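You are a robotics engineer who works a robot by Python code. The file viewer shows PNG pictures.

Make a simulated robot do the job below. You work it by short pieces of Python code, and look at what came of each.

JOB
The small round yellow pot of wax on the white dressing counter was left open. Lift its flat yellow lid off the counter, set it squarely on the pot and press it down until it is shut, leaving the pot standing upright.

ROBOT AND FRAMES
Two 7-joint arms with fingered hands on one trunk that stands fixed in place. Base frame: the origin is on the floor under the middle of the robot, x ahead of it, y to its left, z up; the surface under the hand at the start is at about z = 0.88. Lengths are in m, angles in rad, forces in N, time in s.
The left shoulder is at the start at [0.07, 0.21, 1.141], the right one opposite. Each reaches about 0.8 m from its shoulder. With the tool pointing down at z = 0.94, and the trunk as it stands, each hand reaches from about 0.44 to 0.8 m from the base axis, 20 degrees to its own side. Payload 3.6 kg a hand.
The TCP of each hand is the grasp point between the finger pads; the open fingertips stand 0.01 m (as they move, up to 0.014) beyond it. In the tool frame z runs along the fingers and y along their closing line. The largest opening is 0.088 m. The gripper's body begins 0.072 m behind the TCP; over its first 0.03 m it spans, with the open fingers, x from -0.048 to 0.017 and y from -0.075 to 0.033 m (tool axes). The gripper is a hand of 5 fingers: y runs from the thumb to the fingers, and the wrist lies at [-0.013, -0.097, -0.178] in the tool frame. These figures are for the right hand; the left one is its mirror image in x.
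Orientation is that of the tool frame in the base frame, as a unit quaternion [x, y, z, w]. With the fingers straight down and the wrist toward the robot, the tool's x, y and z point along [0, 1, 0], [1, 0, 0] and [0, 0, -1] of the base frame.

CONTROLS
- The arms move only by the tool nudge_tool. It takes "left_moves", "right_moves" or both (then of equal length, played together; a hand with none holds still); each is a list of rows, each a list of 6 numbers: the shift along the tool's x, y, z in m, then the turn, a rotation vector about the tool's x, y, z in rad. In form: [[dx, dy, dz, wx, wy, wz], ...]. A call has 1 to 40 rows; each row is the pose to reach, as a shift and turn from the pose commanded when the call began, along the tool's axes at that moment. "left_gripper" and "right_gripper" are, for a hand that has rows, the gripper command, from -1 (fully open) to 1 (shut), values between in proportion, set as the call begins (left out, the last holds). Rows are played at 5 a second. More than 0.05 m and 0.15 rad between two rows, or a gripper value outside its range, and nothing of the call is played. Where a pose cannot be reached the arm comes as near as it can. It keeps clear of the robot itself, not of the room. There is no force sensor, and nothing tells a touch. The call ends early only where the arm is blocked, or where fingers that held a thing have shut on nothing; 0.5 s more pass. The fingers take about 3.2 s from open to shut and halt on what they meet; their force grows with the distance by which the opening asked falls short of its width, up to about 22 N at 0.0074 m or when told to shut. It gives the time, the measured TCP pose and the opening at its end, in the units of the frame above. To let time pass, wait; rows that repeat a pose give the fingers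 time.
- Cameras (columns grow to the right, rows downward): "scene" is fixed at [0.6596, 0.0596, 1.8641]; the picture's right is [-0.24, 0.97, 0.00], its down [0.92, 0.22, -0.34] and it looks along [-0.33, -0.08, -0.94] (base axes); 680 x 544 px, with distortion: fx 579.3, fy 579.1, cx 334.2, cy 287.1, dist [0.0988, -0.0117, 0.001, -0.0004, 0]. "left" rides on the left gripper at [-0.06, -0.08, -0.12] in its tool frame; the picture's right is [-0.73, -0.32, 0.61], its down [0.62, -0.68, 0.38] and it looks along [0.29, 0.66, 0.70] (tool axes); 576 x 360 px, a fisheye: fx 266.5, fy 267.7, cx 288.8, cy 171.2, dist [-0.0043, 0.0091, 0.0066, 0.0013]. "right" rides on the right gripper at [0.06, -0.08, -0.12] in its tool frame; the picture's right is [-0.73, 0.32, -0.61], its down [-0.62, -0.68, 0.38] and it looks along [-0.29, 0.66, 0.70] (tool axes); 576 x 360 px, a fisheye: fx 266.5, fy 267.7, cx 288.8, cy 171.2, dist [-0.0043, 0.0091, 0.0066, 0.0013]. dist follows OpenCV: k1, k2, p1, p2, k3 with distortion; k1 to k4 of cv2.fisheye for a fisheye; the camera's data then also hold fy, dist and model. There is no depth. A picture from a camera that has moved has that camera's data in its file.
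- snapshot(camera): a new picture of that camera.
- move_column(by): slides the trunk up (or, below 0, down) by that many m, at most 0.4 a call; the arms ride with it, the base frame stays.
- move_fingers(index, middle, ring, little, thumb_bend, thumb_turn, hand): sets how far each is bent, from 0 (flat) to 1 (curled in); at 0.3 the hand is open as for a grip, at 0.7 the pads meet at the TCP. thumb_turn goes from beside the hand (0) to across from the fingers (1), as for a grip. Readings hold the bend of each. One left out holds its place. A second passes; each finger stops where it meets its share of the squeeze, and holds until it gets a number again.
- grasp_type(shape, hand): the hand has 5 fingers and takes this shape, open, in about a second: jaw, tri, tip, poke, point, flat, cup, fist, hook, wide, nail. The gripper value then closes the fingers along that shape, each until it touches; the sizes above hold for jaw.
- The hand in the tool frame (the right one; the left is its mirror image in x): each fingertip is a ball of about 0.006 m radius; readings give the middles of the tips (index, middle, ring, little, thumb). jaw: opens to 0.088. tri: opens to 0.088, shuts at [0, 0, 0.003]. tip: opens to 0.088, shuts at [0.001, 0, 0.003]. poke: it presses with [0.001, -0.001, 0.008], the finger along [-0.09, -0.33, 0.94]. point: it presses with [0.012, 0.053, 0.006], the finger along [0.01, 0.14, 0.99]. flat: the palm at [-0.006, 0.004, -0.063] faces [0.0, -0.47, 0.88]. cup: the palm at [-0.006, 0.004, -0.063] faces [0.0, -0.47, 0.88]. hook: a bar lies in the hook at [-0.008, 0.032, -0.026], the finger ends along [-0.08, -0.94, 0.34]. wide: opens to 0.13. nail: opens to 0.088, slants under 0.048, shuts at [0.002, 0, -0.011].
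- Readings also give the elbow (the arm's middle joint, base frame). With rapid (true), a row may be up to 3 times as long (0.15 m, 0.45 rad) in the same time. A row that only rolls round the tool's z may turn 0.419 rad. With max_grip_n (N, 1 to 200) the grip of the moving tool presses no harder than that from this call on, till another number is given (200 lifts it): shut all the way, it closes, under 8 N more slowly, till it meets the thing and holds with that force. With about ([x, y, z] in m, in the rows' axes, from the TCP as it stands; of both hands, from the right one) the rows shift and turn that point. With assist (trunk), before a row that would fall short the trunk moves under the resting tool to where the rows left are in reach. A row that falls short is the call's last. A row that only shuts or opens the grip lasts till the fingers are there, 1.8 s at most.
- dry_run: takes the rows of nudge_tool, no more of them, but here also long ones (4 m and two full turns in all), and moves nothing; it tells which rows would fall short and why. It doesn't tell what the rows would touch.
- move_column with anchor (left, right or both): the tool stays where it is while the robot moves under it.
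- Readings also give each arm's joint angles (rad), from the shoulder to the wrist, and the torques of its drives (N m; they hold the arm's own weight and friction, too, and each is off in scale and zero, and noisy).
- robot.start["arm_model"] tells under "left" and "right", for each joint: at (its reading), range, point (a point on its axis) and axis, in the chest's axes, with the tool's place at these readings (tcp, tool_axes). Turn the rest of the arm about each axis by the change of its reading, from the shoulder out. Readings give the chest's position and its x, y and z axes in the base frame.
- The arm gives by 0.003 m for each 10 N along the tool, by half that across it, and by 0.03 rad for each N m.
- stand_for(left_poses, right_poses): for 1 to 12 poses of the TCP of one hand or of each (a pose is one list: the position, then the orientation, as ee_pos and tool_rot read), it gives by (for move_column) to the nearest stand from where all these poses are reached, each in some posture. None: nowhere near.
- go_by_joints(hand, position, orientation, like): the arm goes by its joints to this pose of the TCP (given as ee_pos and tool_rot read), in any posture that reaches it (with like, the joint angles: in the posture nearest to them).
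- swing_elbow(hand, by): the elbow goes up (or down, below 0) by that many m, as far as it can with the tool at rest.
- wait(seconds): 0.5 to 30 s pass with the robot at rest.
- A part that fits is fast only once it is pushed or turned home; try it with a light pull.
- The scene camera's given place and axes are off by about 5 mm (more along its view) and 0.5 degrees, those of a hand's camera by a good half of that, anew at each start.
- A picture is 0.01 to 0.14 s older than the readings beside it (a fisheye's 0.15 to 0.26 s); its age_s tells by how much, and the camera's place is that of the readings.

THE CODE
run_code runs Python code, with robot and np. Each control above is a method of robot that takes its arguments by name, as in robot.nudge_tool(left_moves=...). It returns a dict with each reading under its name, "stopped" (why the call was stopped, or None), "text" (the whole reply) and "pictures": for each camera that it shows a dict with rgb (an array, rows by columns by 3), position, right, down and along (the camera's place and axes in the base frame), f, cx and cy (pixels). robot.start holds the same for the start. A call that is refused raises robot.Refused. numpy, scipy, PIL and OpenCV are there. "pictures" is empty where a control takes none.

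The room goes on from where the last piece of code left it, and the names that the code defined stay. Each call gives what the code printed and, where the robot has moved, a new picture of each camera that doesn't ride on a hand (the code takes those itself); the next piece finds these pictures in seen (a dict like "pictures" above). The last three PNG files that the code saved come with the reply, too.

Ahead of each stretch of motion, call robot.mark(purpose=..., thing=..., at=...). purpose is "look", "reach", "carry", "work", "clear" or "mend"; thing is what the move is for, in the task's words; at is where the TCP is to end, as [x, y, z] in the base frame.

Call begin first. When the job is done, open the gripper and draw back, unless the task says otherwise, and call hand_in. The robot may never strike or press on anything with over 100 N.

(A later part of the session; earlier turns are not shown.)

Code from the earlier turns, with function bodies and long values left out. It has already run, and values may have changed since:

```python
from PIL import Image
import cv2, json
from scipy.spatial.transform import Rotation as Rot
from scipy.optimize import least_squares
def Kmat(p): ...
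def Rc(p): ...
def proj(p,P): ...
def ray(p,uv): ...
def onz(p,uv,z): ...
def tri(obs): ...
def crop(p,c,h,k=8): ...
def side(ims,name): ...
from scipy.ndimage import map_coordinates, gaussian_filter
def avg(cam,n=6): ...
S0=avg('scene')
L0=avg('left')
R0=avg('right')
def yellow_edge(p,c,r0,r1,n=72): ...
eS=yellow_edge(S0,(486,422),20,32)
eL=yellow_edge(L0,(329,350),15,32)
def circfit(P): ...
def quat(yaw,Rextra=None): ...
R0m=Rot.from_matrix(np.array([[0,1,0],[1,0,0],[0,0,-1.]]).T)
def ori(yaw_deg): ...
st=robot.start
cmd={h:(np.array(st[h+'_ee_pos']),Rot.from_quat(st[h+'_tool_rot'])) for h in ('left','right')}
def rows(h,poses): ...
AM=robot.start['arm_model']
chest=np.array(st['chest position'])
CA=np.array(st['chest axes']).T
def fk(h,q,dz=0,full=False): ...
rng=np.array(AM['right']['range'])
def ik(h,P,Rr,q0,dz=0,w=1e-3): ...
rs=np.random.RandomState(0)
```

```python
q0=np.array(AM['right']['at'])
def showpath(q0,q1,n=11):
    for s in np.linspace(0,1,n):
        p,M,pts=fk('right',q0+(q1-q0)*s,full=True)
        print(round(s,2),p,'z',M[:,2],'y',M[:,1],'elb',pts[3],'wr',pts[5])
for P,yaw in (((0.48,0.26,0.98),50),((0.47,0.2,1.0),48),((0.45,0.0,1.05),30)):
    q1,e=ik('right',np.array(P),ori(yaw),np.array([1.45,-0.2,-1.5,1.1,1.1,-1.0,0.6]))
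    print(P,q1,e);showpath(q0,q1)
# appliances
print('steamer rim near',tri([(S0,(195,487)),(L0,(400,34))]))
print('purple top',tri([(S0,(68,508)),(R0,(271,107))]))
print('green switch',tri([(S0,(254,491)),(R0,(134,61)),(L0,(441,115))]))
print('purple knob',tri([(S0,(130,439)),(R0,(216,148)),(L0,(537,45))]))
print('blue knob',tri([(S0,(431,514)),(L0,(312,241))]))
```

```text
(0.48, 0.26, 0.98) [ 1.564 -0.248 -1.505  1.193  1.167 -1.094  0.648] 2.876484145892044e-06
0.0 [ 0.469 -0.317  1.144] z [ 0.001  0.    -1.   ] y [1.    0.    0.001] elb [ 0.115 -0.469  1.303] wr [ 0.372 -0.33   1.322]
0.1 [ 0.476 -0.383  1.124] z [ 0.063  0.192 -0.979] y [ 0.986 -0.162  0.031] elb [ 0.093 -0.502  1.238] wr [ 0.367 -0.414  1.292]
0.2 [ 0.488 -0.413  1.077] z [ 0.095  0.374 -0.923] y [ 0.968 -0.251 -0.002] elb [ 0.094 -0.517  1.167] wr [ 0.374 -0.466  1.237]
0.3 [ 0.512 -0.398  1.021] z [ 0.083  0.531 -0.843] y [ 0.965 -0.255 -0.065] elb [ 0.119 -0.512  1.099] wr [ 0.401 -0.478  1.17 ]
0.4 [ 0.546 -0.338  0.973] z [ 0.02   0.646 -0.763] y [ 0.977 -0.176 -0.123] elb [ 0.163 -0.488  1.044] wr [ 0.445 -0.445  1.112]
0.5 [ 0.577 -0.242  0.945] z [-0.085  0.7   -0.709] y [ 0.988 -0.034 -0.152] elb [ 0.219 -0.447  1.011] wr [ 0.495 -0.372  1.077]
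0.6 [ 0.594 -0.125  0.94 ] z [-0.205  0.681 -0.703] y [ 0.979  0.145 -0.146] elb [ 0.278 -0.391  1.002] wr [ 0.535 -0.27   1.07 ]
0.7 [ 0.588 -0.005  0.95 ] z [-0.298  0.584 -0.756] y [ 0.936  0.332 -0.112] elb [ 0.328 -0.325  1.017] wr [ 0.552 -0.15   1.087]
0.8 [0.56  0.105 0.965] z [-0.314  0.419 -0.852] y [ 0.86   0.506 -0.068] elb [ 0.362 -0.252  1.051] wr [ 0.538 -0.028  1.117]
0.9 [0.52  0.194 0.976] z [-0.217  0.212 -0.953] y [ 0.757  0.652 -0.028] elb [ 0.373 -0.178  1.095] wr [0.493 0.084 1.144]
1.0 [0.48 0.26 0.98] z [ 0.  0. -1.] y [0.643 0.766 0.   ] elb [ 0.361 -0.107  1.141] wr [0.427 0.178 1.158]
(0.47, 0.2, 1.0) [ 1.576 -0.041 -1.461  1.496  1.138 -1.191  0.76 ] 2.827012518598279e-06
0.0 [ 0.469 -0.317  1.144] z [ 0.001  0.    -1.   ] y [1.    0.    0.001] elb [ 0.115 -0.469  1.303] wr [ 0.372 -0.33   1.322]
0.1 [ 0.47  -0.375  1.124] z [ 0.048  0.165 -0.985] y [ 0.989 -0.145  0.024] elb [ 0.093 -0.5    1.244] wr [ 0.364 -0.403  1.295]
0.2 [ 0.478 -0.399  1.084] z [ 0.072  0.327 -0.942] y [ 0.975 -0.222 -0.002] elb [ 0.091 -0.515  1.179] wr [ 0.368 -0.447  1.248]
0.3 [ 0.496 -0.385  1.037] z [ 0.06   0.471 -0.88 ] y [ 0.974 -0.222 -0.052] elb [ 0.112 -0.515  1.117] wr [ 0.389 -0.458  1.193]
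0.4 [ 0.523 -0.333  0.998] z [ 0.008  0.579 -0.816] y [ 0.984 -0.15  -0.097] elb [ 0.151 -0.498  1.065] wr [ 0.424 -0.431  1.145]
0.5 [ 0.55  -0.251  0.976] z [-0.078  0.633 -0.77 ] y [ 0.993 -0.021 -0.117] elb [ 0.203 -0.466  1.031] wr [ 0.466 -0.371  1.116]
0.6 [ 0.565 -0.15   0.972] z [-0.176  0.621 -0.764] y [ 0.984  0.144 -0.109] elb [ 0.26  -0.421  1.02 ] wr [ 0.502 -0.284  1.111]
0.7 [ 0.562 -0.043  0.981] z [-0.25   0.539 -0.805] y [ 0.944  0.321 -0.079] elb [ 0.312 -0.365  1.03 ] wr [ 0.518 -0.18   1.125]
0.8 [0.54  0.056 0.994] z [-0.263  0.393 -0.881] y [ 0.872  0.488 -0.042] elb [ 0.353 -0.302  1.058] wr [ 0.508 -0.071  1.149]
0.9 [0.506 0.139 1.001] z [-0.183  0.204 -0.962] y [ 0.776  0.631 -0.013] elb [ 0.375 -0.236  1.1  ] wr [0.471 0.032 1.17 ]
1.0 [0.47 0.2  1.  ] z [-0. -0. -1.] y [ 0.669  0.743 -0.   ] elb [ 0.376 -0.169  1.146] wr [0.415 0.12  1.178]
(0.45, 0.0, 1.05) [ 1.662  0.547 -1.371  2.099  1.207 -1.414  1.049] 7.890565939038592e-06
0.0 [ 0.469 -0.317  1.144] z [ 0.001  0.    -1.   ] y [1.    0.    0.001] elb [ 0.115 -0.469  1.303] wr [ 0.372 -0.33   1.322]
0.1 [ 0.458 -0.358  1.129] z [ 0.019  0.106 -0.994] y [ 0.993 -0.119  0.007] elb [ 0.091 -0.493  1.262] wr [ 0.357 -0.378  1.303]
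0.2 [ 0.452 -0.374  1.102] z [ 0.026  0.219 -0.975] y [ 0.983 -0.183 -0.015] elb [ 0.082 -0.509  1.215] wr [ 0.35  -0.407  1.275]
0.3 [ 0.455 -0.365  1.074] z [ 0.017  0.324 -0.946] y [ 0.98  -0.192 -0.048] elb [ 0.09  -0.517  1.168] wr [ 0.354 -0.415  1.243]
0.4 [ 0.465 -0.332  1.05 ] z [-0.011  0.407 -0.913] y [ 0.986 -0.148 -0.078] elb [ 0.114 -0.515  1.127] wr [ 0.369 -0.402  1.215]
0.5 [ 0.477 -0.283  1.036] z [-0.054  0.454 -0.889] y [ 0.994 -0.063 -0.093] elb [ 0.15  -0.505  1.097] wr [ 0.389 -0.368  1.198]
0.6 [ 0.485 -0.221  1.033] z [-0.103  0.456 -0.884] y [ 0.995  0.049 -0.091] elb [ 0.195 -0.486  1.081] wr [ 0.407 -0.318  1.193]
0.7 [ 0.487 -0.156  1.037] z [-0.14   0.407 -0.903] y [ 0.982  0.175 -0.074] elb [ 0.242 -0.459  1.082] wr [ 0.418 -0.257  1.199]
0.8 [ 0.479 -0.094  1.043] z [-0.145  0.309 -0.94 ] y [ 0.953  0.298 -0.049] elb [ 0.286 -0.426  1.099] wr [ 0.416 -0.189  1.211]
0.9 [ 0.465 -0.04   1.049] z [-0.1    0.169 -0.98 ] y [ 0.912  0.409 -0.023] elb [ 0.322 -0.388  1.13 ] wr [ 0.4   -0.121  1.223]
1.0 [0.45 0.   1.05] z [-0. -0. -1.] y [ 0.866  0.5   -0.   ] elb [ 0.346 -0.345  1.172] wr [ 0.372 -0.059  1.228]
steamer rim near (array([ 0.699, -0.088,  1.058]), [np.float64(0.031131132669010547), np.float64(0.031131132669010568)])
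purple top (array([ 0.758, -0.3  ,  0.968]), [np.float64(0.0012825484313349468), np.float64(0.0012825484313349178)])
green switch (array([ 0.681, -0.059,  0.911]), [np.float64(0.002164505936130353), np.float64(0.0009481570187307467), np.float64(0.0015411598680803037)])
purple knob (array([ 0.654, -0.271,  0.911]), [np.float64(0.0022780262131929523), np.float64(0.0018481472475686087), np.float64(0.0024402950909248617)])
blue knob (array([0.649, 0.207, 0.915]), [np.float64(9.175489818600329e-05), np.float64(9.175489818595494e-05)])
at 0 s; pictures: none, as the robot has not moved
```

```python
from scipy.spatial.transform import Slerp
def smooth(n): 
    s=np.arange(1,n+1)/n; return s*s*(3-2*s)
def line(h,P,Rr,n):
    p0,r0=cmd[h];sl=Slerp([0,1],Rot.concatenate([r0,Rr]))
    return [(p0+(np.array(P)-p0)*s,sl(s)) for s in smooth(n)]
lp=line('left',(0.48,0.47,1.08),ori(-10),13)
print(robot.dry_run(left_moves=rows('left',lp))['text'])
print(onz(L0,[(192,358),(152,353)],0.88), onz(S0,[(679,470),(679,540)],0.88))
for P,yaw in (((0.47,0.13,1.03),42),((0.475,0.17,1.02),46)):
    q1,e=ik('right',np.array(P),ori(yaw),np.array([1.6,0.0,-1.5,1.5,1.2,-1.1,0.8]))
    print(P,q1,e);showpath(q0,q1)
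# pot rim, inner edge (yellow against grey)
def yedge(p,c,r0,r1,n=48):
    im=p['rgb'].astype(float); y=((im[...,0]+im[...,1])/2-im[...,2])/(im.sum(2)/3+10)
    out=[]
    for a in np.linspace(0,2*np.pi,n,endpoint=False):
        rr=np.arange(r0,r1,0.1);u=c[0]+rr*np.cos(a);v=c[1]+rr*np.sin(a)
        s=gaussian_filter(map_coordinates(y,[v,u],order=1),6);i=np.argmin(np.gradient(s));out.append((u[i],v[i]))
    return np.array(out)
pS=yedge(S0,(140.3,353.3),17,28);pR=yedge(R0,(186.2,219),20,32)
np.set_printoptions(precision=4)
for z in (0.92,0.93,0.94,0.95):
    print(z,np.array(circfit(onz(S0,pS,z))),np.array(circfit(onz(R0,pR,z))))
```

```text
left hand would fall short: row 11, 12, 13 (row 11: joint 7 at its end (1 is at the shoulder); short by 0.011 m and 0.017 rad; another posture of the arm reaches the last pose; with assist the robot looks for a place from which the rows are in reach)
left fingertips at the last pose, as now bent (base frame): [[0.527, 0.457, 1.078], [0.53, 0.471, 1.077], [0.533, 0.484, 1.08], [0.533, 0.498, 1.096], [0.43, 0.479, 1.079]]
[[0.574 0.626 0.88 ]
 [0.628 0.844 0.88 ]] [[0.487 0.573 0.88 ]
 [0.588 0.575 0.88 ]]
(0.47, 0.13, 1.03) [ 1.764  0.174 -1.569  1.723  1.263 -1.152  0.924] 1.724216941845536e-06
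0.0 [ 0.469 -0.317  1.144] z [ 0.001  0.    -1.   ] y [1.    0.    0.001] elb [ 0.115 -0.469  1.303] wr [ 0.372 -0.33   1.322]
0.1 [ 0.466 -0.367  1.128] z [ 0.046  0.161 -0.986] y [ 0.99  -0.139  0.024] elb [ 0.091 -0.498  1.251] wr [ 0.36  -0.395  1.299]
0.2 [ 0.47  -0.385  1.096] z [ 0.073  0.322 -0.944] y [ 0.978 -0.21   0.004] elb [ 0.087 -0.514  1.192] wr [ 0.36  -0.434  1.259]
0.3 [ 0.486 -0.368  1.061] z [ 0.068  0.466 -0.882] y [ 0.978 -0.208 -0.034] elb [ 0.105 -0.517  1.136] wr [ 0.377 -0.442  1.215]
0.4 [ 0.509 -0.319  1.034] z [ 0.024  0.573 -0.819] y [ 0.988 -0.137 -0.067] elb [ 0.142 -0.506  1.09 ] wr [ 0.407 -0.418  1.179]
0.5 [ 0.531 -0.245  1.021] z [-0.052  0.629 -0.776] y [ 0.997 -0.014 -0.078] elb [ 0.192 -0.482  1.062] wr [ 0.443 -0.365  1.159]
0.6 [ 0.542 -0.156  1.023] z [-0.139  0.621 -0.772] y [ 0.988  0.14  -0.065] elb [ 0.248 -0.447  1.055] wr [ 0.472 -0.29   1.159]
0.7 [ 0.537 -0.064  1.032] z [-0.207  0.545 -0.812] y [ 0.952  0.303 -0.04 ] elb [ 0.301 -0.402  1.07 ] wr [ 0.485 -0.2    1.173]
0.8 [0.518 0.02  1.04 ] z [-0.221  0.406 -0.887] y [ 0.891  0.454 -0.015] elb [ 0.342 -0.35   1.103] wr [ 0.476 -0.106  1.193]
0.9 [0.492 0.086 1.039] z [-0.154  0.217 -0.964] y [ 0.816  0.578 -0.001] elb [ 0.367 -0.294  1.149] wr [ 0.447 -0.018  1.207]
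1.0 [0.47 0.13 1.03] z [-0.  0. -1.] y [ 0.743  0.669 -0.   ] elb [ 0.372 -0.235  1.2  ] wr [0.406 0.056 1.208]
(0.475, 0.17, 1.02) [ 1.665  0.052 -1.497  1.577  1.216 -1.176  0.804] 5.967096239345842e-07
0.0 [ 0.469 -0.317  1.144] z [ 0.001  0.    -1.   ] y [1.    0.    0.001] elb [ 0.115 -0.469  1.303] wr [ 0.372 -0.33   1.322]
0.1 [ 0.469 -0.372  1.127] z [ 0.049  0.164 -0.985] y [ 0.99  -0.141  0.025] elb [ 0.092 -0.499  1.247] wr [ 0.362 -0.399  1.297]
0.2 [ 0.475 -0.393  1.091] z [ 0.075  0.327 -0.942] y [ 0.977 -0.214  0.003] elb [ 0.089 -0.515  1.185] wr [ 0.364 -0.442  1.254]
0.3 [ 0.493 -0.378  1.05 ] z [ 0.067  0.471 -0.88 ] y [ 0.976 -0.213 -0.04 ] elb [ 0.109 -0.516  1.125] wr [ 0.384 -0.452  1.205]
0.4 [ 0.519 -0.328  1.017] z [ 0.019  0.579 -0.815] y [ 0.987 -0.141 -0.077] elb [ 0.148 -0.502  1.077] wr [ 0.418 -0.428  1.163]
0.5 [ 0.544 -0.25   1.   ] z [-0.063  0.634 -0.77 ] y [ 0.996 -0.013 -0.092] elb [ 0.199 -0.473  1.046] wr [ 0.458 -0.371  1.138]
0.6 [ 0.558 -0.155  1.   ] z [-0.157  0.625 -0.765] y [ 0.986  0.148 -0.081] elb [ 0.256 -0.433  1.036] wr [ 0.491 -0.29   1.135]
0.7 [ 0.555 -0.054  1.01 ] z [-0.229  0.546 -0.806] y [ 0.946  0.32  -0.052] elb [ 0.309 -0.382  1.049] wr [ 0.507 -0.192  1.151]
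0.8 [0.535 0.039 1.021] z [-0.243  0.403 -0.882] y [ 0.876  0.481 -0.022] elb [ 0.35  -0.324  1.08 ] wr [ 0.499 -0.089  1.174]
0.9 [0.504 0.115 1.025] z [-0.17   0.213 -0.962] y [ 0.787  0.616 -0.003] elb [ 0.374 -0.261  1.124] wr [0.466 0.008 1.193]
1.0 [0.475 0.17  1.02 ] z [-0.  0. -1.] y [ 0.695  0.719 -0.   ] elb [ 0.377 -0.197  1.172] wr [0.417 0.092 1.198]
0.92 [ 0.5202 -0.3021  0.0356  0.0002] [ 0.5258 -0.2963  0.0362  0.0005]
0.93 [ 0.5216 -0.2982  0.0353  0.0002] [ 0.5219 -0.2952  0.0352  0.0005]
0.94 [ 0.5231 -0.2944  0.0349  0.0002] [ 0.518  -0.2941  0.0341  0.0005]
0.95 [ 0.5246 -0.2906  0.0345  0.0002] [ 0.5141 -0.293   0.0331  0.0004]
at 0 s; pictures: scene
```

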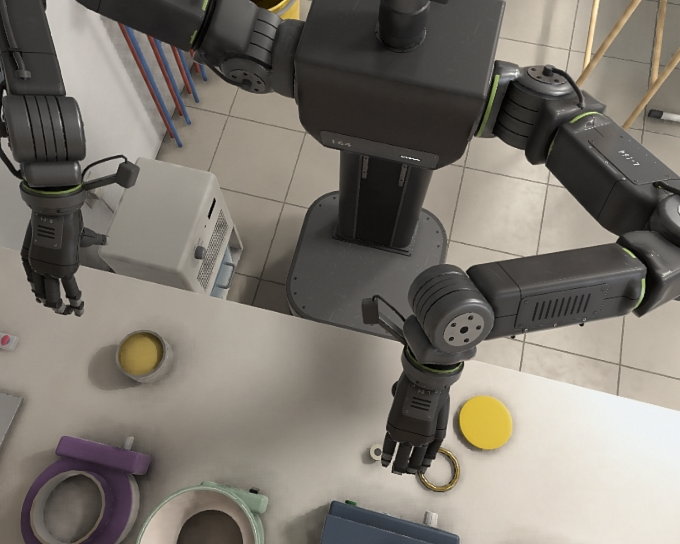

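```python
for P,yaw in (((0.48,0.47,1.08),0),((0.48,0.47,1.08),10),((0.48,0.46,1.06),5),((0.46,0.46,1.07),10),((0.46,0.46,1.07),20)):
    lp=line('left',P,ori(yaw),13)
    print(P,yaw,robot.dry_run(left_moves=rows('left',lp))['text'].split('\n')[0])
def handcam(h,P,Rr):
    p0={'left':L0,'right':R0}[h];r0=Rot.from_quat(robot.start[h+'_tool_rot']);t0=np.array(robot.start[h+'_ee_pos'])
    D=Rr*r0.inv();p=dict(p0)
    p['position']=np.array(P)+D.apply(p0['position']-t0)
    for k in('right','down','along'):p[k]=D.apply(p0[k])
    return p
for yaw in (0,10,20): print(proj(handcam('left',(0.47,0.46,1.07),ori(yaw)),[(0.49,0.273,0.885)]))
print(proj(handcam('right',(0.47,0.14,1.03),ori(44)),[(0.49,0.273,0.885)]))
print(proj(handcam('right',(0.49,0.273,0.93),ori(50)),[(0.49,0.273,0.885)]))
```

```text
(0.48, 0.47, 1.08) 0 every row is in reach
(0.48, 0.47, 1.08) 10 every row is in reach
(0.48, 0.46, 1.06) 5 every row is in reach
(0.46, 0.46, 1.07) 10 every row is in reach
(0.46, 0.46, 1.07) 20 every row is in reach
[[499.6061 143.5542]]
[[519.0845 162.1149]]
[[535.4158 185.4873]]
[[189.988  137.1966]]
[[244.3764 234.6105]]
at 0 s; pictures: scene
```

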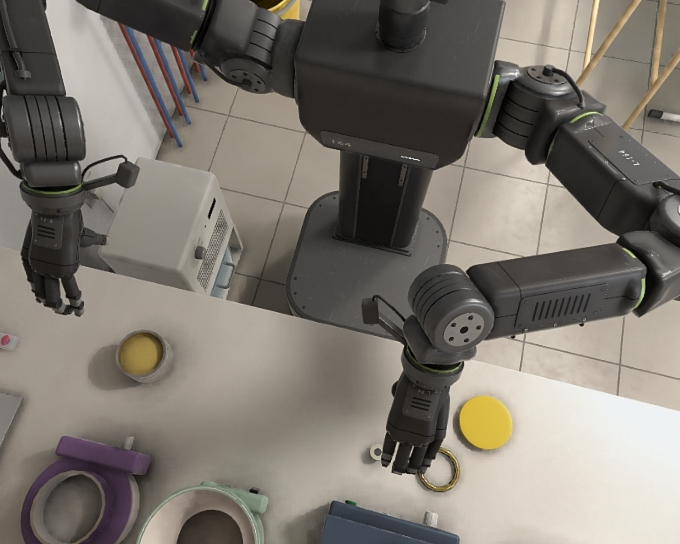

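```python
def go(h,poses,**kw):
    r=robot.nudge_tool(**{h+'_moves':rows(h,poses)},**kw)
    if r['stopped']: 
        print('STOPPED',r['stopped']); cmd[h]=(np.array(r[h+'_ee_pos']),Rot.from_quat(r[h+'_tool_rot']))
    else: cmd[h]=(np.array(poses[-1][0],float),poses[-1][1])
    return r
robot.mark(purpose="clear",thing="room for the right hand to reach the flat yellow lid",at=[0.48,0.46,1.07])
r=go('left',line('left',(0.48,0.46,1.07),ori(0),12));print(r['text'])
L1=avg('left');S1=avg('scene')
Image.fromarray(L1['rgb']).resize((1152,720),Image.LANCZOS).save('l.png')
```

```text
time_s: 3.5
left_ee_pos: [0.4789, 0.4604, 1.0704]
left_tool_rot: [0.706, 0.708, 0.0, -0.001]
left_grip_width: 0.0876
left_shape: jaw
left_bend: [0.3, 0.3, 0.3, 0.3, 0.3, 0.97]
left_fingertips: [[-0.0054, 0.0493, 0.0026], [0.0087, 0.0504, 0.0031], [0.0226, 0.0495, -0.0005], [0.0362, 0.0482, -0.0164], [-0.0001, -0.0502, 0.0012]]
left_joint angles: [2.244, 1.538, -1.922, 1.789, -1.644, 1.257, -2.878]
left_joint torques: [6.43, -7.45, 6.49, 0.18, -0.05, -0.37, 0.08]
left_elbow: [0.1044, 0.517, 1.1586]
right_ee_pos: [0.4708, -0.3167, 1.144]
right_tool_rot: [0.707, 0.708, -0.001, -0.001]
right_grip_width: 0.0878
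right_shape: jaw
right_bend: [0.3, 0.3, 0.3, 0.3, 0.3, 0.97]
right_fingertips: [[0.004, 0.0493, 0.0018], [-0.0091, 0.0501, 0.0028], [-0.0226, 0.0502, 0.0], [-0.0362, 0.048, -0.0154], [0.0005, -0.0507, 0.0013]]
right_joint angles: [-0.117, 2.103, 0.417, 2.0, 1.777, -1.051, 0.679]
right_joint torques: [6.35, 7.85, 4.85, -2.73, -0.43, 0.33, 0.06]
right_elbow: [0.1135, -0.4666, 1.302]
left joints allow a turn about the tool's z of: [0.0, -0.698]
trunk travel left (down, up): [-0.677, 0.263]
chest position: [0.0036, -0.0011, 1.1421]
chest axes: [[1.0, 0.0, -0.0017], [0.0, 1.0, -0.0004], [0.0017, 0.0004, 1.0]]
at 3 s; pictures: scene, l.png
```

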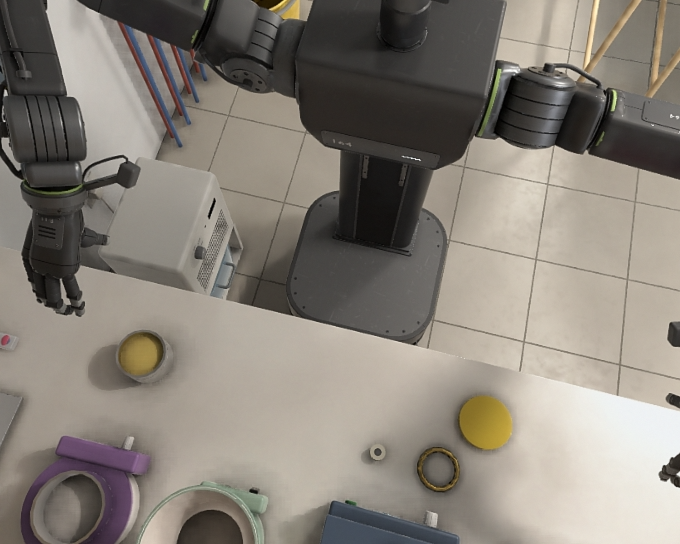

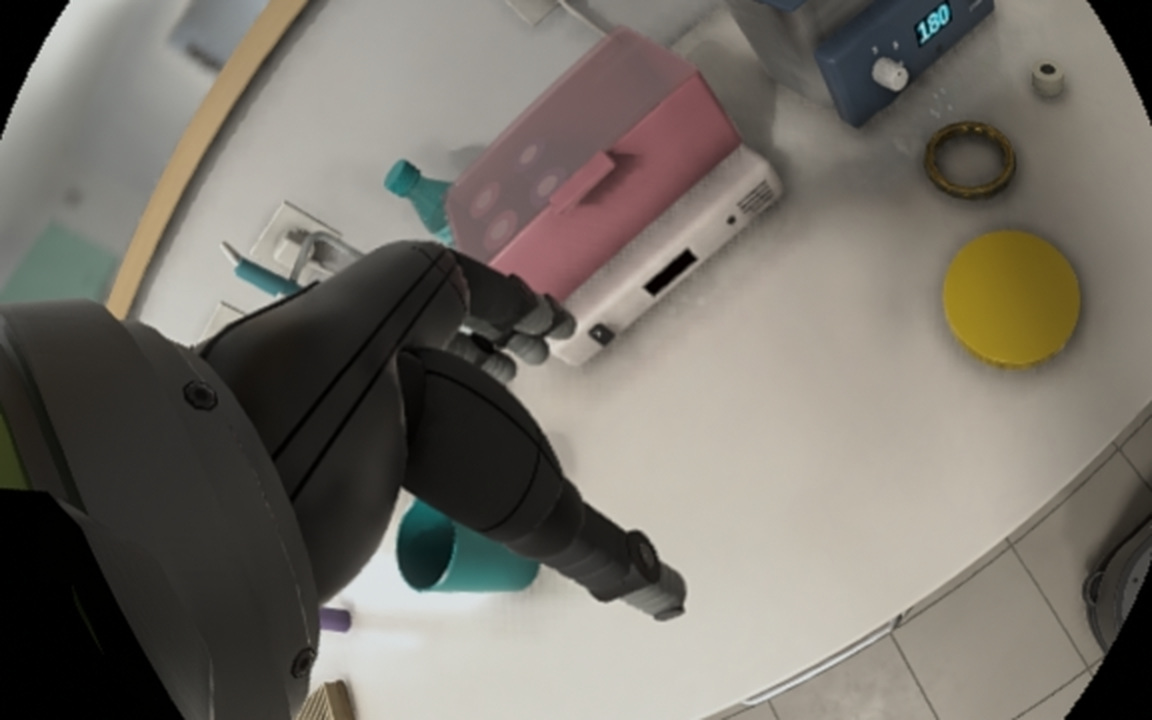

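```python
side([crop(L1,(506,149),42),crop(S1,(486,422),42)],'lid.png')
def yedge2(p,c,r0,r1,n=72,sm=5):
    im=p['rgbf']; y=im[...,2]  # blue channel: dark on yellow
    y=((im[...,0]+im[...,1])/2-im[...,2])
    out=[]
    for a in np.linspace(0,2*np.pi,n,endpoint=False):
        rr=np.arange(r0,r1,0.1);u=c[0]+rr*np.cos(a);v=c[1]+rr*np.sin(a)
        if v.max()>im.shape[0]-1: continue
        s=gaussian_filter(map_coordinates(y,[v,u],order=1),sm);i=np.argmin(np.gradient(s));out.append((u[i],v[i]))
    return np.array(out)
eL1=yedge2(L1,(506,149),28,40);eS1=yedge2(S1,(486,422),20,32);eL0=yedge2(L0,(329,350),18,29)
for z in (0.87,0.88,0.885,0.89,0.9):
    print(z,np.array(circfit(onz(S1,eS1,z))),np.array(circfit(onz(L0,eL0,z))),np.array(circfit(onz(L1,eL1,z))))
def sil_res(p,e,cx,cy,R,zt,zb):
    A=onz(p,e,zt)[:,:2]-[cx,cy];B=onz(p,e,zb)[:,:2]-[cx,cy];D=B-A
    t=np.clip(-(A*D).sum(1)/((D*D).sum(1)+1e-15),0,1)
    return np.linalg.norm(A+D*t[:,None],axis=1)-R
s=least_squares(lambda x:np.r_[sil_res(L0,eL0,*x),sil_res(L1,eL1,*x)],[0.49,0.273,0.042,0.89,0.88]);print(s.x,s.fun.std())
s=least_squares(lambda x:np.r_[sil_res(L0,eL0,*x),sil_res(L1,eL1,*x),sil_res(S1,eS1,*x)],[0.49,0.273,0.042,0.89,0.88]);print(s.x,s.fun.std())
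```

```text
0.87 [0.4876 0.2763 0.0435 0.0002] [0.4921 0.2811 0.0443 0.0001] [0.4966 0.267  0.0458 0.0007]
0.88 [0.4893 0.2741 0.043  0.0002] [0.4917 0.2751 0.0432 0.0001] [0.4936 0.2712 0.0443 0.0007]
0.885 [0.4901 0.273  0.0428 0.0002] [0.4915 0.2721 0.0426 0.0001] [0.492  0.2733 0.0436 0.0007]
0.89 [0.491  0.2719 0.0426 0.0002] [0.4913 0.269  0.042  0.0001] [0.4905 0.2754 0.0429 0.0007]
0.9 [0.4927 0.2697 0.0422 0.0002] [0.4909 0.263  0.0408 0.0001] [0.4875 0.2797 0.0415 0.0007]
[0.4917 0.273  0.0426 0.8859 0.882 ] 0.0007826444588626961
[0.491  0.273  0.0426 0.8868 0.8827] 0.000809615180921828
at 3 s; pictures: lid.png
```

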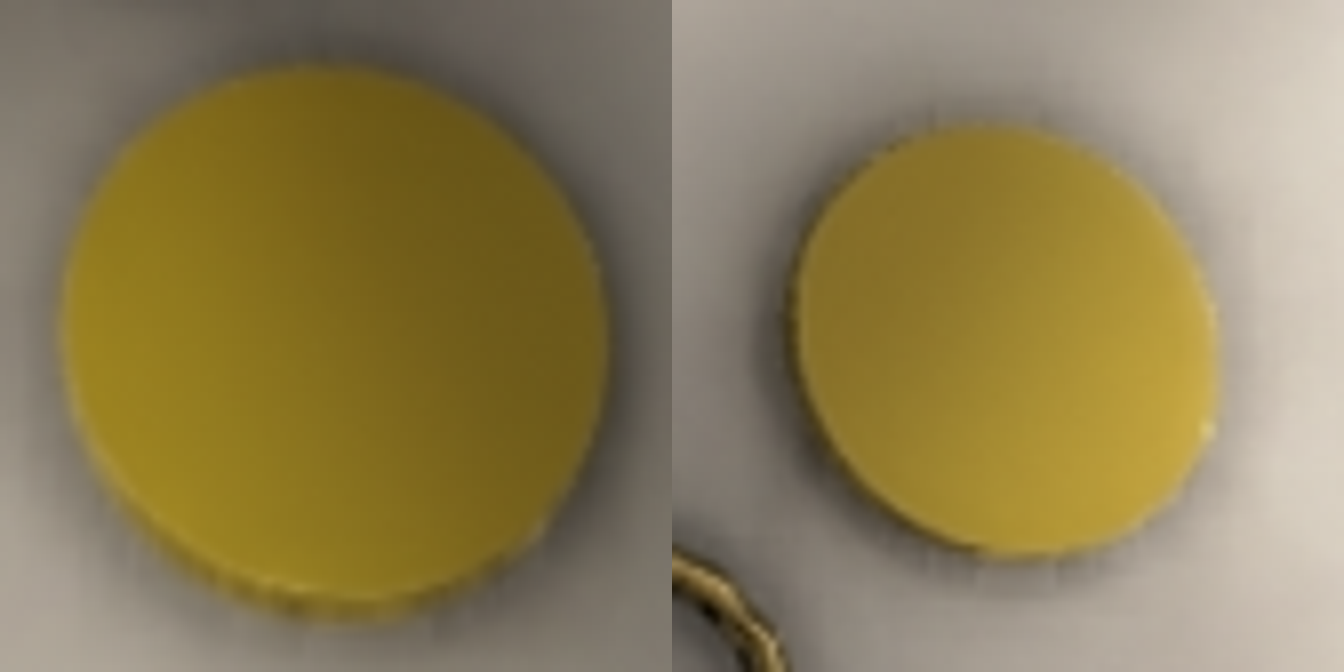

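```python
robot.mark(purpose="reach",thing="flat yellow lid",at=[0.491,0.273,0.888])
r=robot.grasp_type(shape="wide",hand="right");print(r['right_fingertips'],r['right_bend'],r['right_grip_width'])
P=np.array([0.47,0.145,1.03])
q1,e=ik('right',P,ori(44),np.array([1.6,0.0,-1.5,1.5,1.2,-1.1,0.8]));print(q1,e)
r=robot.go_by_joints(hand="right",position=P.tolist(),orientation=ori(44).as_quat().tolist(),like=q1.tolist())
print(r['text'])
cmd['right']=(P,ori(44))
R1=avg('right',10)
Image.fromarray(R1['rgb']).resize((1152,720),Image.LANCZOS).save('r.png')
```

```text
[[0.0052, 0.0691, -0.0092], [-0.0091, 0.0704, -0.0093], [-0.0226, 0.0667, -0.0119], [-0.0379, 0.0639, -0.0299], [-0.0016, -0.0697, -0.0115]] [0.13, 0.16, 0.16, 0.01, 0.0, 1.0] 0.1239
[ 1.7427  0.1312 -1.5472  1.6744  1.2637 -1.1532  0.8772] 1.2678588456819624e-06
time_s: 8.3
left_ee_pos: [0.4784, 0.4605, 1.0702]
left_tool_rot: [0.706, 0.708, 0.0, -0.001]
left_grip_width: 0.0876
left_shape: jaw
left_bend: [0.3, 0.3, 0.3, 0.3, 0.3, 0.97]
left_fingertips: [[-0.0054, 0.0493, 0.0026], [0.0087, 0.0504, 0.0031], [0.0226, 0.0495, -0.0005], [0.0362, 0.0482, -0.0164], [-0.0001, -0.0502, 0.0012]]
left_joint angles: [2.244, 1.541, -1.918, 1.798, -1.646, 1.26, -2.871]
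left_joint torques: [5.94, -8.33, 6.28, -0.37, 0.02, -0.44, 0.11]
left_elbow: [0.1047, 0.5147, 1.1573]
right_ee_pos: [0.4691, 0.144, 1.0298]
right_tool_rot: [0.392, 0.92, -0.002, -0.001]
right_grip_width: 0.1299
right_shape: wide
right_bend: [0.13, 0.15, 0.12, 0.0, 0.0, 1.0]
right_fingertips: [[0.0048, 0.0705, -0.0118], [-0.0092, 0.0713, -0.0116], [-0.0232, 0.0712, -0.0132], [-0.0389, 0.0658, -0.0331], [-0.0001, -0.0711, -0.0126]]
right_joint angles: [1.719, 0.138, -1.517, 1.689, 1.243, -1.185, 0.88]
right_joint torques: [13.37, 0.68, 6.04, -0.1, -0.51, 0.23, 0.06]
right_elbow: [0.374, -0.2215, 1.188]
trunk travel left (down, up): [-0.677, 0.263]
chest position: [0.0023, 0.0018, 1.1416]
chest axes: [[1.0, 0.0, -0.0025], [0.0, 1.0, -0.0018], [0.0025, 0.0018, 1.0]]
at 8 s; pictures: scene, r.png
```

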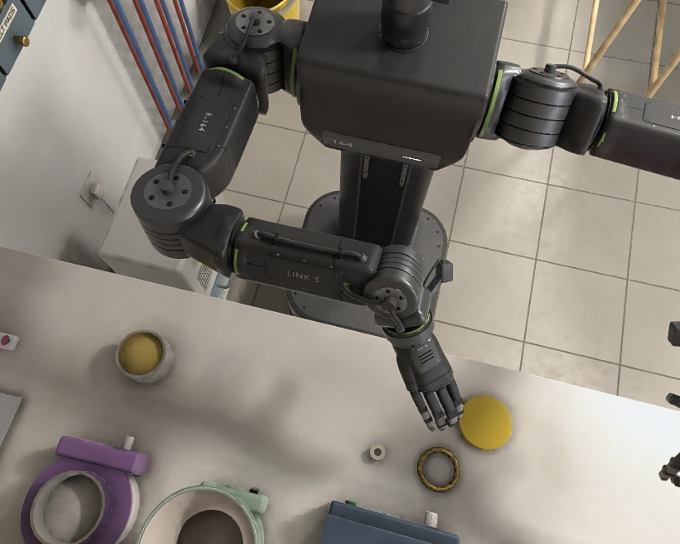

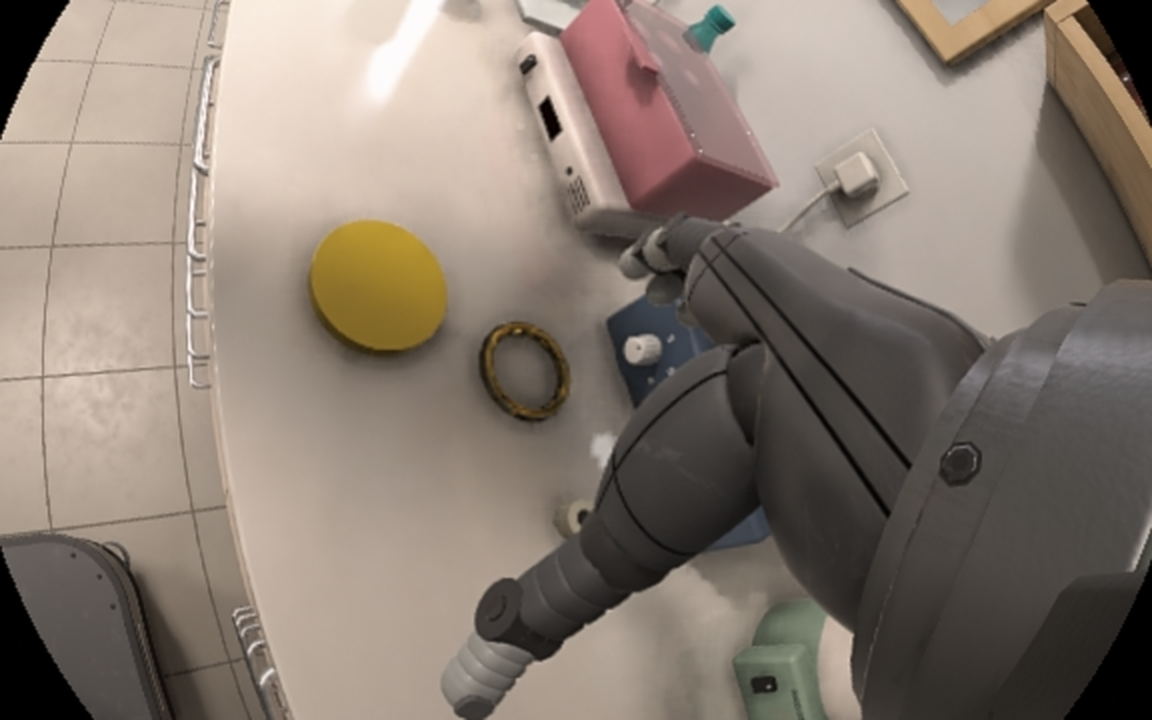

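```python
st1=r
side([crop(R1,(189,143),42)],'lid.png')
eR1=yedge2(R1,(189,143),25,40)
for z in (0.88,0.885,0.89,0.9):
    print(z,np.array(circfit(onz(R1,eR1,z))))
for yaw in (45,50,55):
    ps=[((0.491,0.273,0.93),ori(yaw)),((0.491,0.273,0.885),ori(yaw)),((0.491,0.273,0.93),ori(yaw)),((0.50,0.0,0.99),ori(yaw/2+5)),((0.522,-0.296,0.98),ori(10)),((0.522,-0.296,0.93),ori(10))]
    print(yaw,robot.dry_run(right_moves=rows('right',ps))['text'].split('\n')[0])
```

```text
0.88 [0.4915 0.2765 0.0446 0.0004]
0.885 [0.4893 0.2739 0.0437 0.0004]
0.89 [0.4871 0.2712 0.0429 0.0004]
0.9 [0.4826 0.2659 0.0413 0.0004]
45 every row is in reach
50 every row is in reach
55 every row is in reach
at 8 s; pictures: scene, lid.png
```

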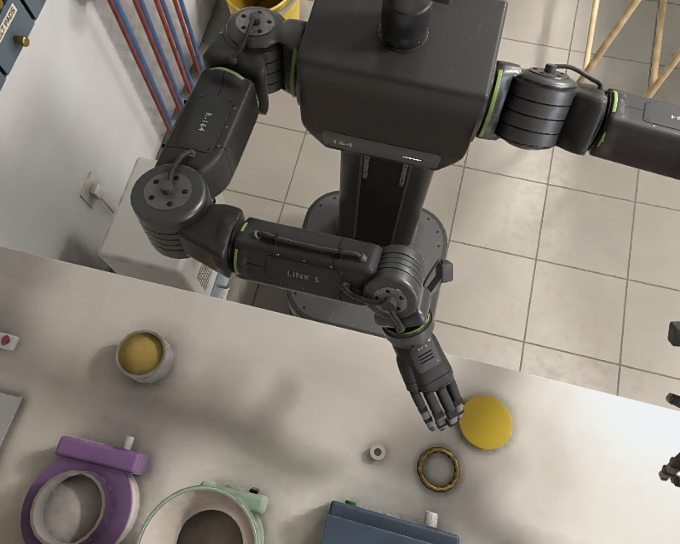

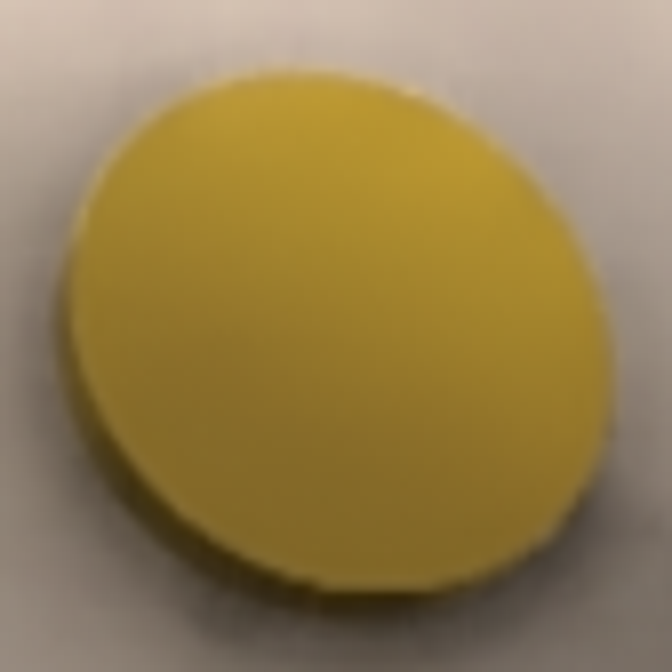

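```python
def bez(h,ctrl,Rr,n):
    p0,r0=cmd[h];sl=Slerp([0,1],Rot.concatenate([r0,Rr]));C=np.array([p0]+[np.array(c,float) for c in ctrl]);out=[]
    for s in smooth(n):
        B=C.copy()
        while len(B)>1:B=B[:-1]*(1-s)+B[1:]*s
        out.append((B[0],sl(s)))
    return out
def show(r):
    for k in ('time_s','right_ee_pos','right_tool_rot','right_grip_width','right_bend','right_fingertips','right_joint angles','right_joint torques','chest position'): print(k,np.array(r[k]).tolist())
r=go('right',bez('right',[(0.484,0.262,0.99),(0.486,0.275,0.922)],ori(50),8),right_gripper=-0.68);show(r)
st2=r
R2=avg('right',10);L2=avg('left',10)
Image.fromarray(R2['rgb']).resize((1152,720),Image.LANCZOS).save('r.png')
Image.fromarray(L2['rgb']).resize((1152,720),Image.LANCZOS).save('l.png')
```

```text
time_s 10.2
right_ee_pos [0.4849, 0.2743, 0.9234]
right_tool_rot [0.344, 0.939, -0.001, 0.001]
right_grip_width 0.1091
right_bend [0.23, 0.23, 0.22, 0.15, 0.0, 1.0]
right_fingertips [[0.0051, 0.0609, -0.0043], [-0.0088, 0.06, -0.003], [-0.0233, 0.0607, -0.0061], [-0.0361, 0.0572, -0.0231], [-0.0001, -0.0608, -0.0046]]
right_joint angles [1.511, -0.302, -1.637, 1.101, 1.154, -0.965, 0.67]
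right_joint torques [12.54, -0.61, 4.82, 0.77, -0.5, 0.42, 0.09]
chest position [0.0023, 0.0042, 1.1415]
at 10 s; pictures: scene, r.png, l.png
```

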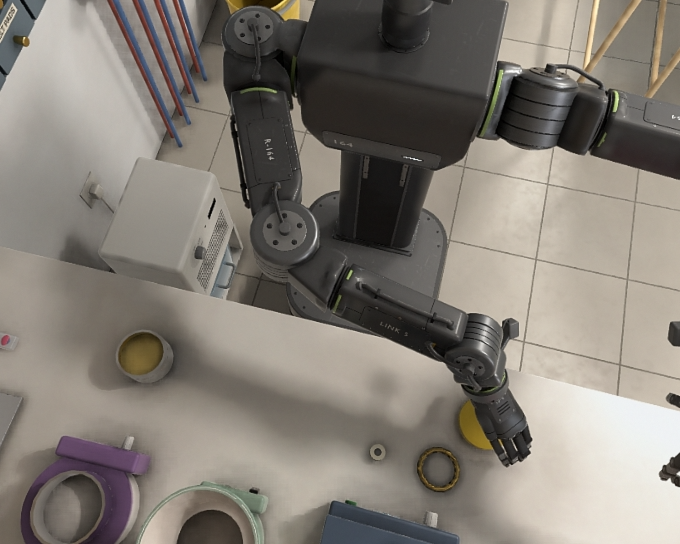

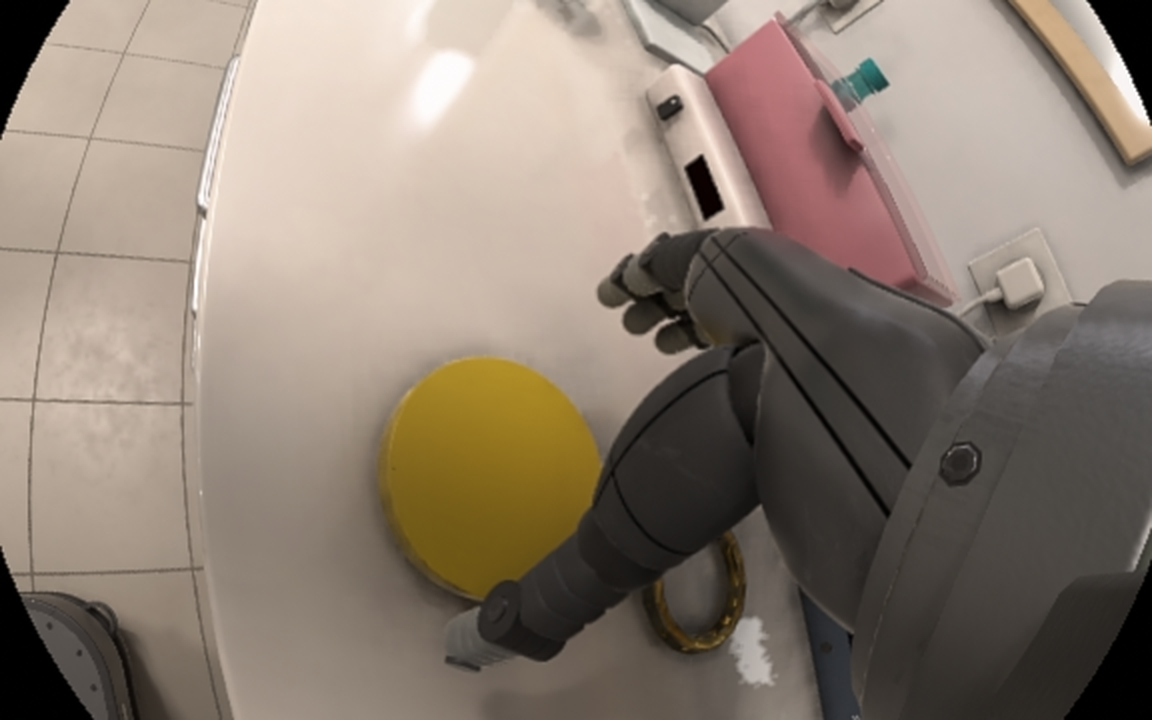

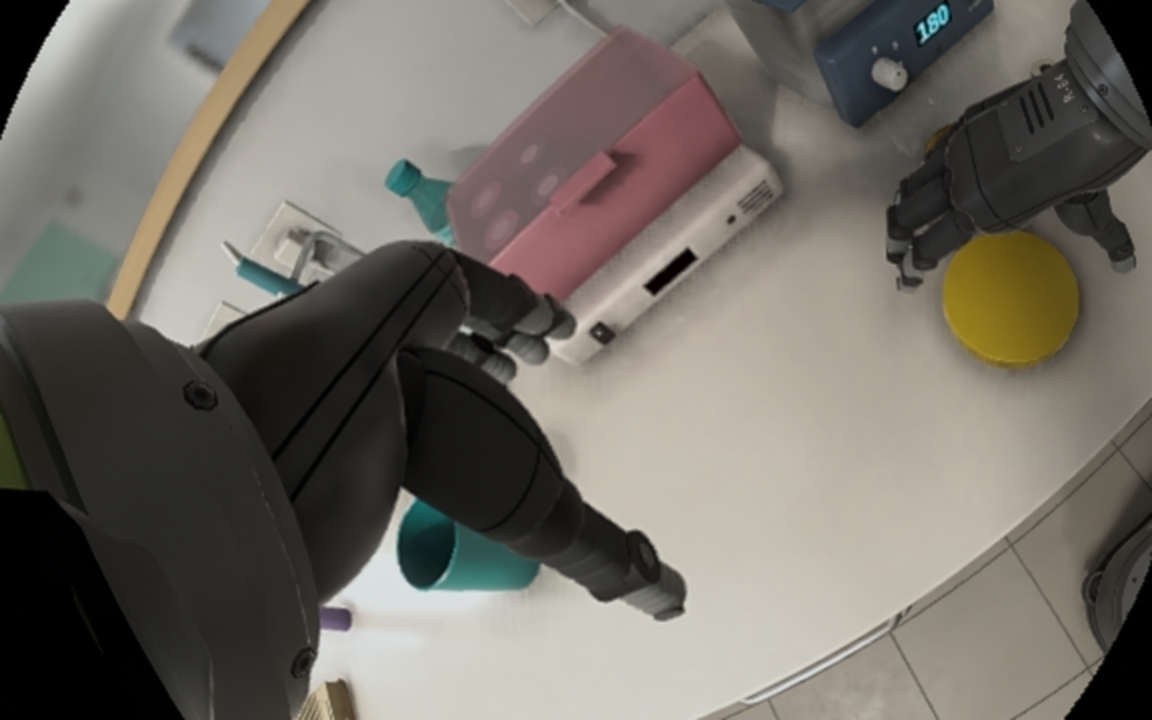

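```python
from PIL import ImageDraw
def tips(r,h='right'): return np.array(r[h+'_ee_pos'])+Rot.from_quat(r[h+'_tool_rot']).apply(np.array(r[h+'_fingertips']))
def view(p,box,k,pts=(),curves=(),gain=1.0,balls=()):
    a=np.clip(p['rgbf']*gain,0,255).astype(np.uint8)
    im=Image.fromarray(a).crop(box).resize(((box[2]-box[0])*k,(box[3]-box[1])*k),Image.BICUBIC);d=ImageDraw.Draw(im)
    T=lambda uv:(np.atleast_2d(uv)-[box[0],box[1]]+0.5)*k
    for uv in pts:
        for x,y in T(uv): d.ellipse((x-1.5,y-1.5,x+1.5,y+1.5),fill=(255,0,0))
    for uv,c in curves: d.line([tuple(x) for x in T(uv)],fill=c,width=1)
    for B in balls:
        x,y=T(proj(p,B))[0];rr=0.006/np.linalg.norm(B-p['position'])*p['f']*k;d.ellipse((x-rr,y-rr,x+rr,y+rr),outline=(0,255,0))
    return im
def circ(cx,cy,z,R,n=90):
    a=np.linspace(0,2*np.pi,n);return np.c_[cx+R*np.cos(a),cy+R*np.sin(a),np.full(n,z)]
eR2=yedge2(R2,(246,238),45,68)
ang=np.arange(72)*5
eR2=eR2[(ang>=105)&(ang<=345)]
for z in (0.88,0.885,0.89,0.9):
    print(z,np.array(circfit(onz(R2,eR2,z))))
view(R2,(180,110,370,345),5,pts=[eR2],balls=tips(st2),gain=1.3).save('r.png')
view(L2,(430,80,576,195),8,balls=tips(st2),gain=1.5).save('l.png')
```

```text
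0.88 [0.4906 0.2716 0.0455 0.0011]
0.885 [0.4875 0.2709 0.0441 0.001 ]
0.89 [0.4844 0.2703 0.0427 0.001 ]
0.9 [0.4782 0.2691 0.0399 0.0009]
at 10 s; pictures: r.png, l.png
```

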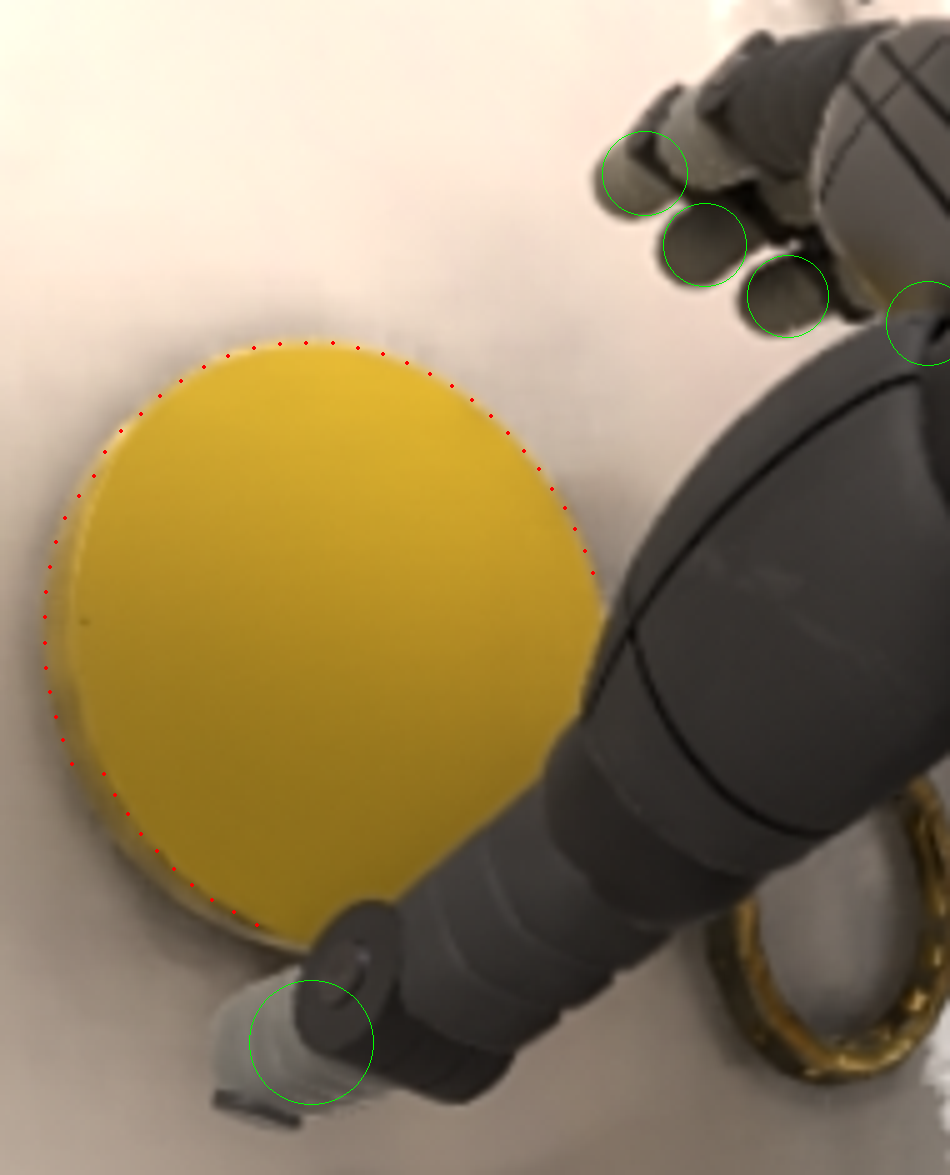

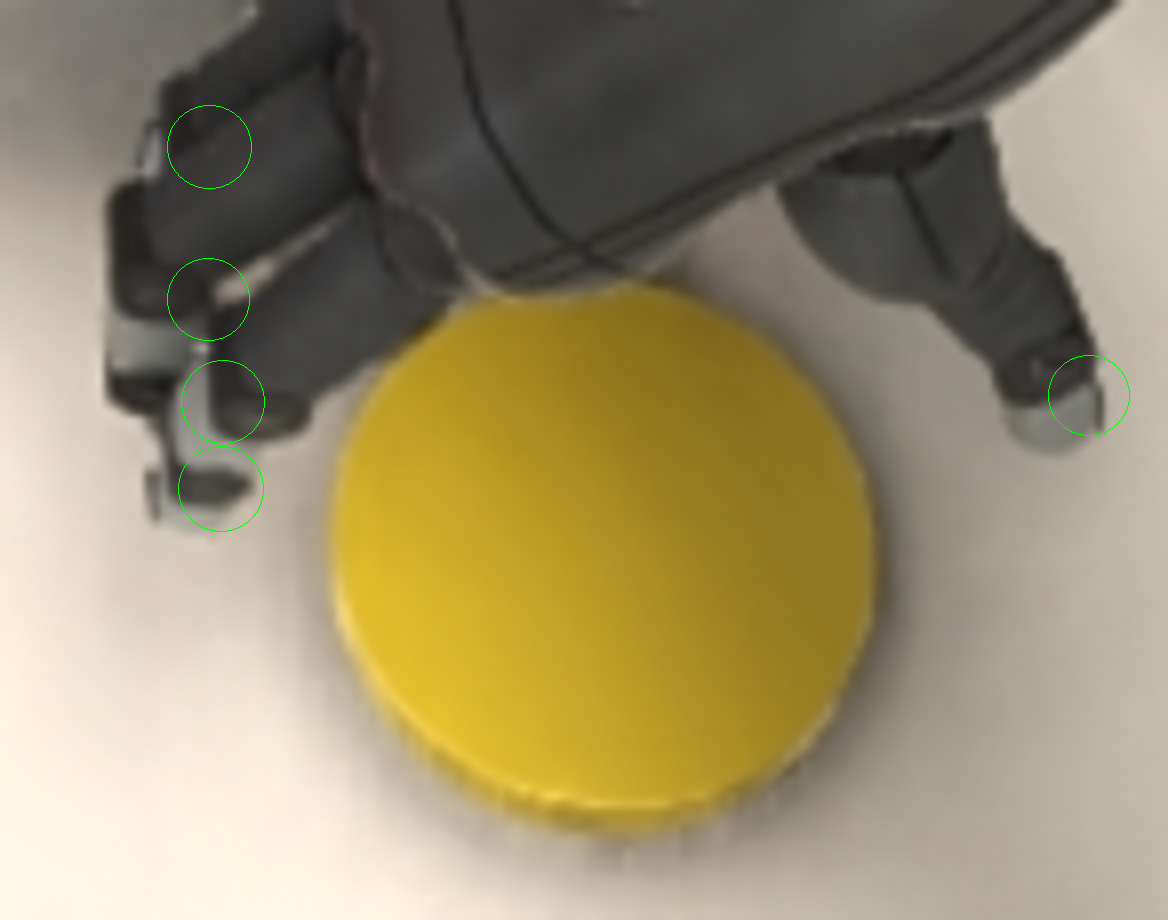

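```python
def unz(pts,box,k): return np.array(pts,float)/k-0.5+[box[0],box[1]]
e=yedge2(R2,(246,238),45,68)
R2top=np.r_[e[((ang>=105)&(ang<=150))|((ang>=245)&(ang<=345))],unz([(70,620),(74,560),(76,690)],(180,110),5)]
R2bot=np.r_[e[(ang>=160)&(ang<=205)],unz([(130,855),(200,915),(260,943)],(180,110),5)]
bx=(189-42,143-42)
R1top=unz([(300,69),(410,90),(500,148),(570,230),(612,340),(600,450),(540,540),(440,585),(340,588),(240,555),(160,495),(100,415),(70,310),(90,200),(170,105)],bx,8)
R1bot=unz([(57,330),(82,430),(135,512),(215,577),(310,610),(400,614)],bx,8)
L2top=unz([(330,530),(350,425),(410,342),(720,312),(800,375),(855,460),(876,550),(862,650),(810,735),(720,795),(620,810),(520,790),(430,730),(360,640)],(430,80),8)
L2bot=unz([(430,762),(510,812),(610,833),(700,818)],(430,80),8)
def adj(p,x):
    # camera correction in the camera's own axes
    M=Rc(p);q=dict(p);q['position']=p['position']+M.T@x[:3];M2=(M.T@cv2.Rodrigues(np.array(x[3:6],float))[0]).T
    q['right'],q['down'],q['along']=M2;return q
def cres(p,e,cx,cy,z,R):
    P=onz(p,e,z);d=np.linalg.norm(P-p['position'],axis=1)
    return (np.hypot(P[:,0]-cx,P[:,1]-cy)-R)/d*p['f']
tipR2=unz([(637,177),(699,248),(781,297)],(180,110),5)
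def F(x):
    cx,cy,Rl,zt,zb,px,py,pz,pr=x[:9];cr,cl,cs=x[9:15],x[15:21],x[21:27]
    w=lambda r,n=6:r*np.sqrt(n/len(r))/0.7
    r1,r2,r0=adj(R1,cr),adj(R2,cr),adj(R0,cr);l0,l2=adj(L0,cl),adj(L2,cl);s=adj(S1,cs)
    return np.r_[w(cres(r2,R2top,cx,cy,zt,Rl)),w(cres(r2,R2bot,cx,cy,zb,Rl),3),w(cres(r1,R1top,cx,cy,zt,Rl)),w(cres(r1,R1bot,cx,cy,zb,Rl),3),
      w(cres(l2,L2top,cx,cy,zt,Rl)),w(cres(l2,L2bot,cx,cy,zb,Rl),3),w(cres(l0,eL0[len(eL0)//4:len(eL0)*2//3],cx,cy,zt,Rl),2),w(sil_res(s,eS,cx,cy,Rl,zt,zb)*570),
      w(cres(s,pS,px,py,pz,pr)),w(cres(r0,pR,px,py,pz,pr)),
      (proj(r2,tips(st2)[:3])-tipR2).ravel()/1.0,
      cr/np.r_[[.003]*3,[.005]*3],cl/np.r_[[.003]*3,[.005]*3],cs/np.r_[.005,.005,.01,[.009]*3]]
s=least_squares(F,np.r_[0.488,0.272,0.042,0.888,0.878,0.522,-0.296,0.93,0.035,np.zeros(18)],x_scale=0.001)
sd=np.sqrt(np.diag(np.linalg.inv(s.jac.T@s.jac)))
print(s.x[:9],'\n',sd[:9],'\n',s.x[9:].reshape(3,6),s.cost)
X=s.x;cr=X[9:15]
r2=adj(R2,cr)
view(r2,(180,110,370,345),5,curves=[(proj(r2,circ(X[0],X[1],X[3],X[2])),(255,0,0)),(proj(r2,circ(X[0],X[1],X[4],X[2])),(0,0,255))],balls=tips(st2),gain=1.3).save('r.png')
view(adj(R0,cr),(180,110,370,345),5,balls=tips(robot.start),gain=1.3).save('r0.png')
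```

```text
[ 0.4895  0.271   0.0425  0.8881  0.8786  0.5219 -0.2974  0.9318  0.0349] 
 [0.0016 0.0008 0.0003 0.0017 0.0019 0.0028 0.0014 0.0059 0.0005] 
 [[ 0.0024 -0.001   0.0032 -0.0033 -0.0047 -0.0081]
 [ 0.0006 -0.0003 -0.0032  0.0008  0.0022  0.0033]
 [-0.0012  0.      0.0033  0.      0.     -0.0012]] 9.011113115946129
at 10 s; pictures: r.png, r0.png
```

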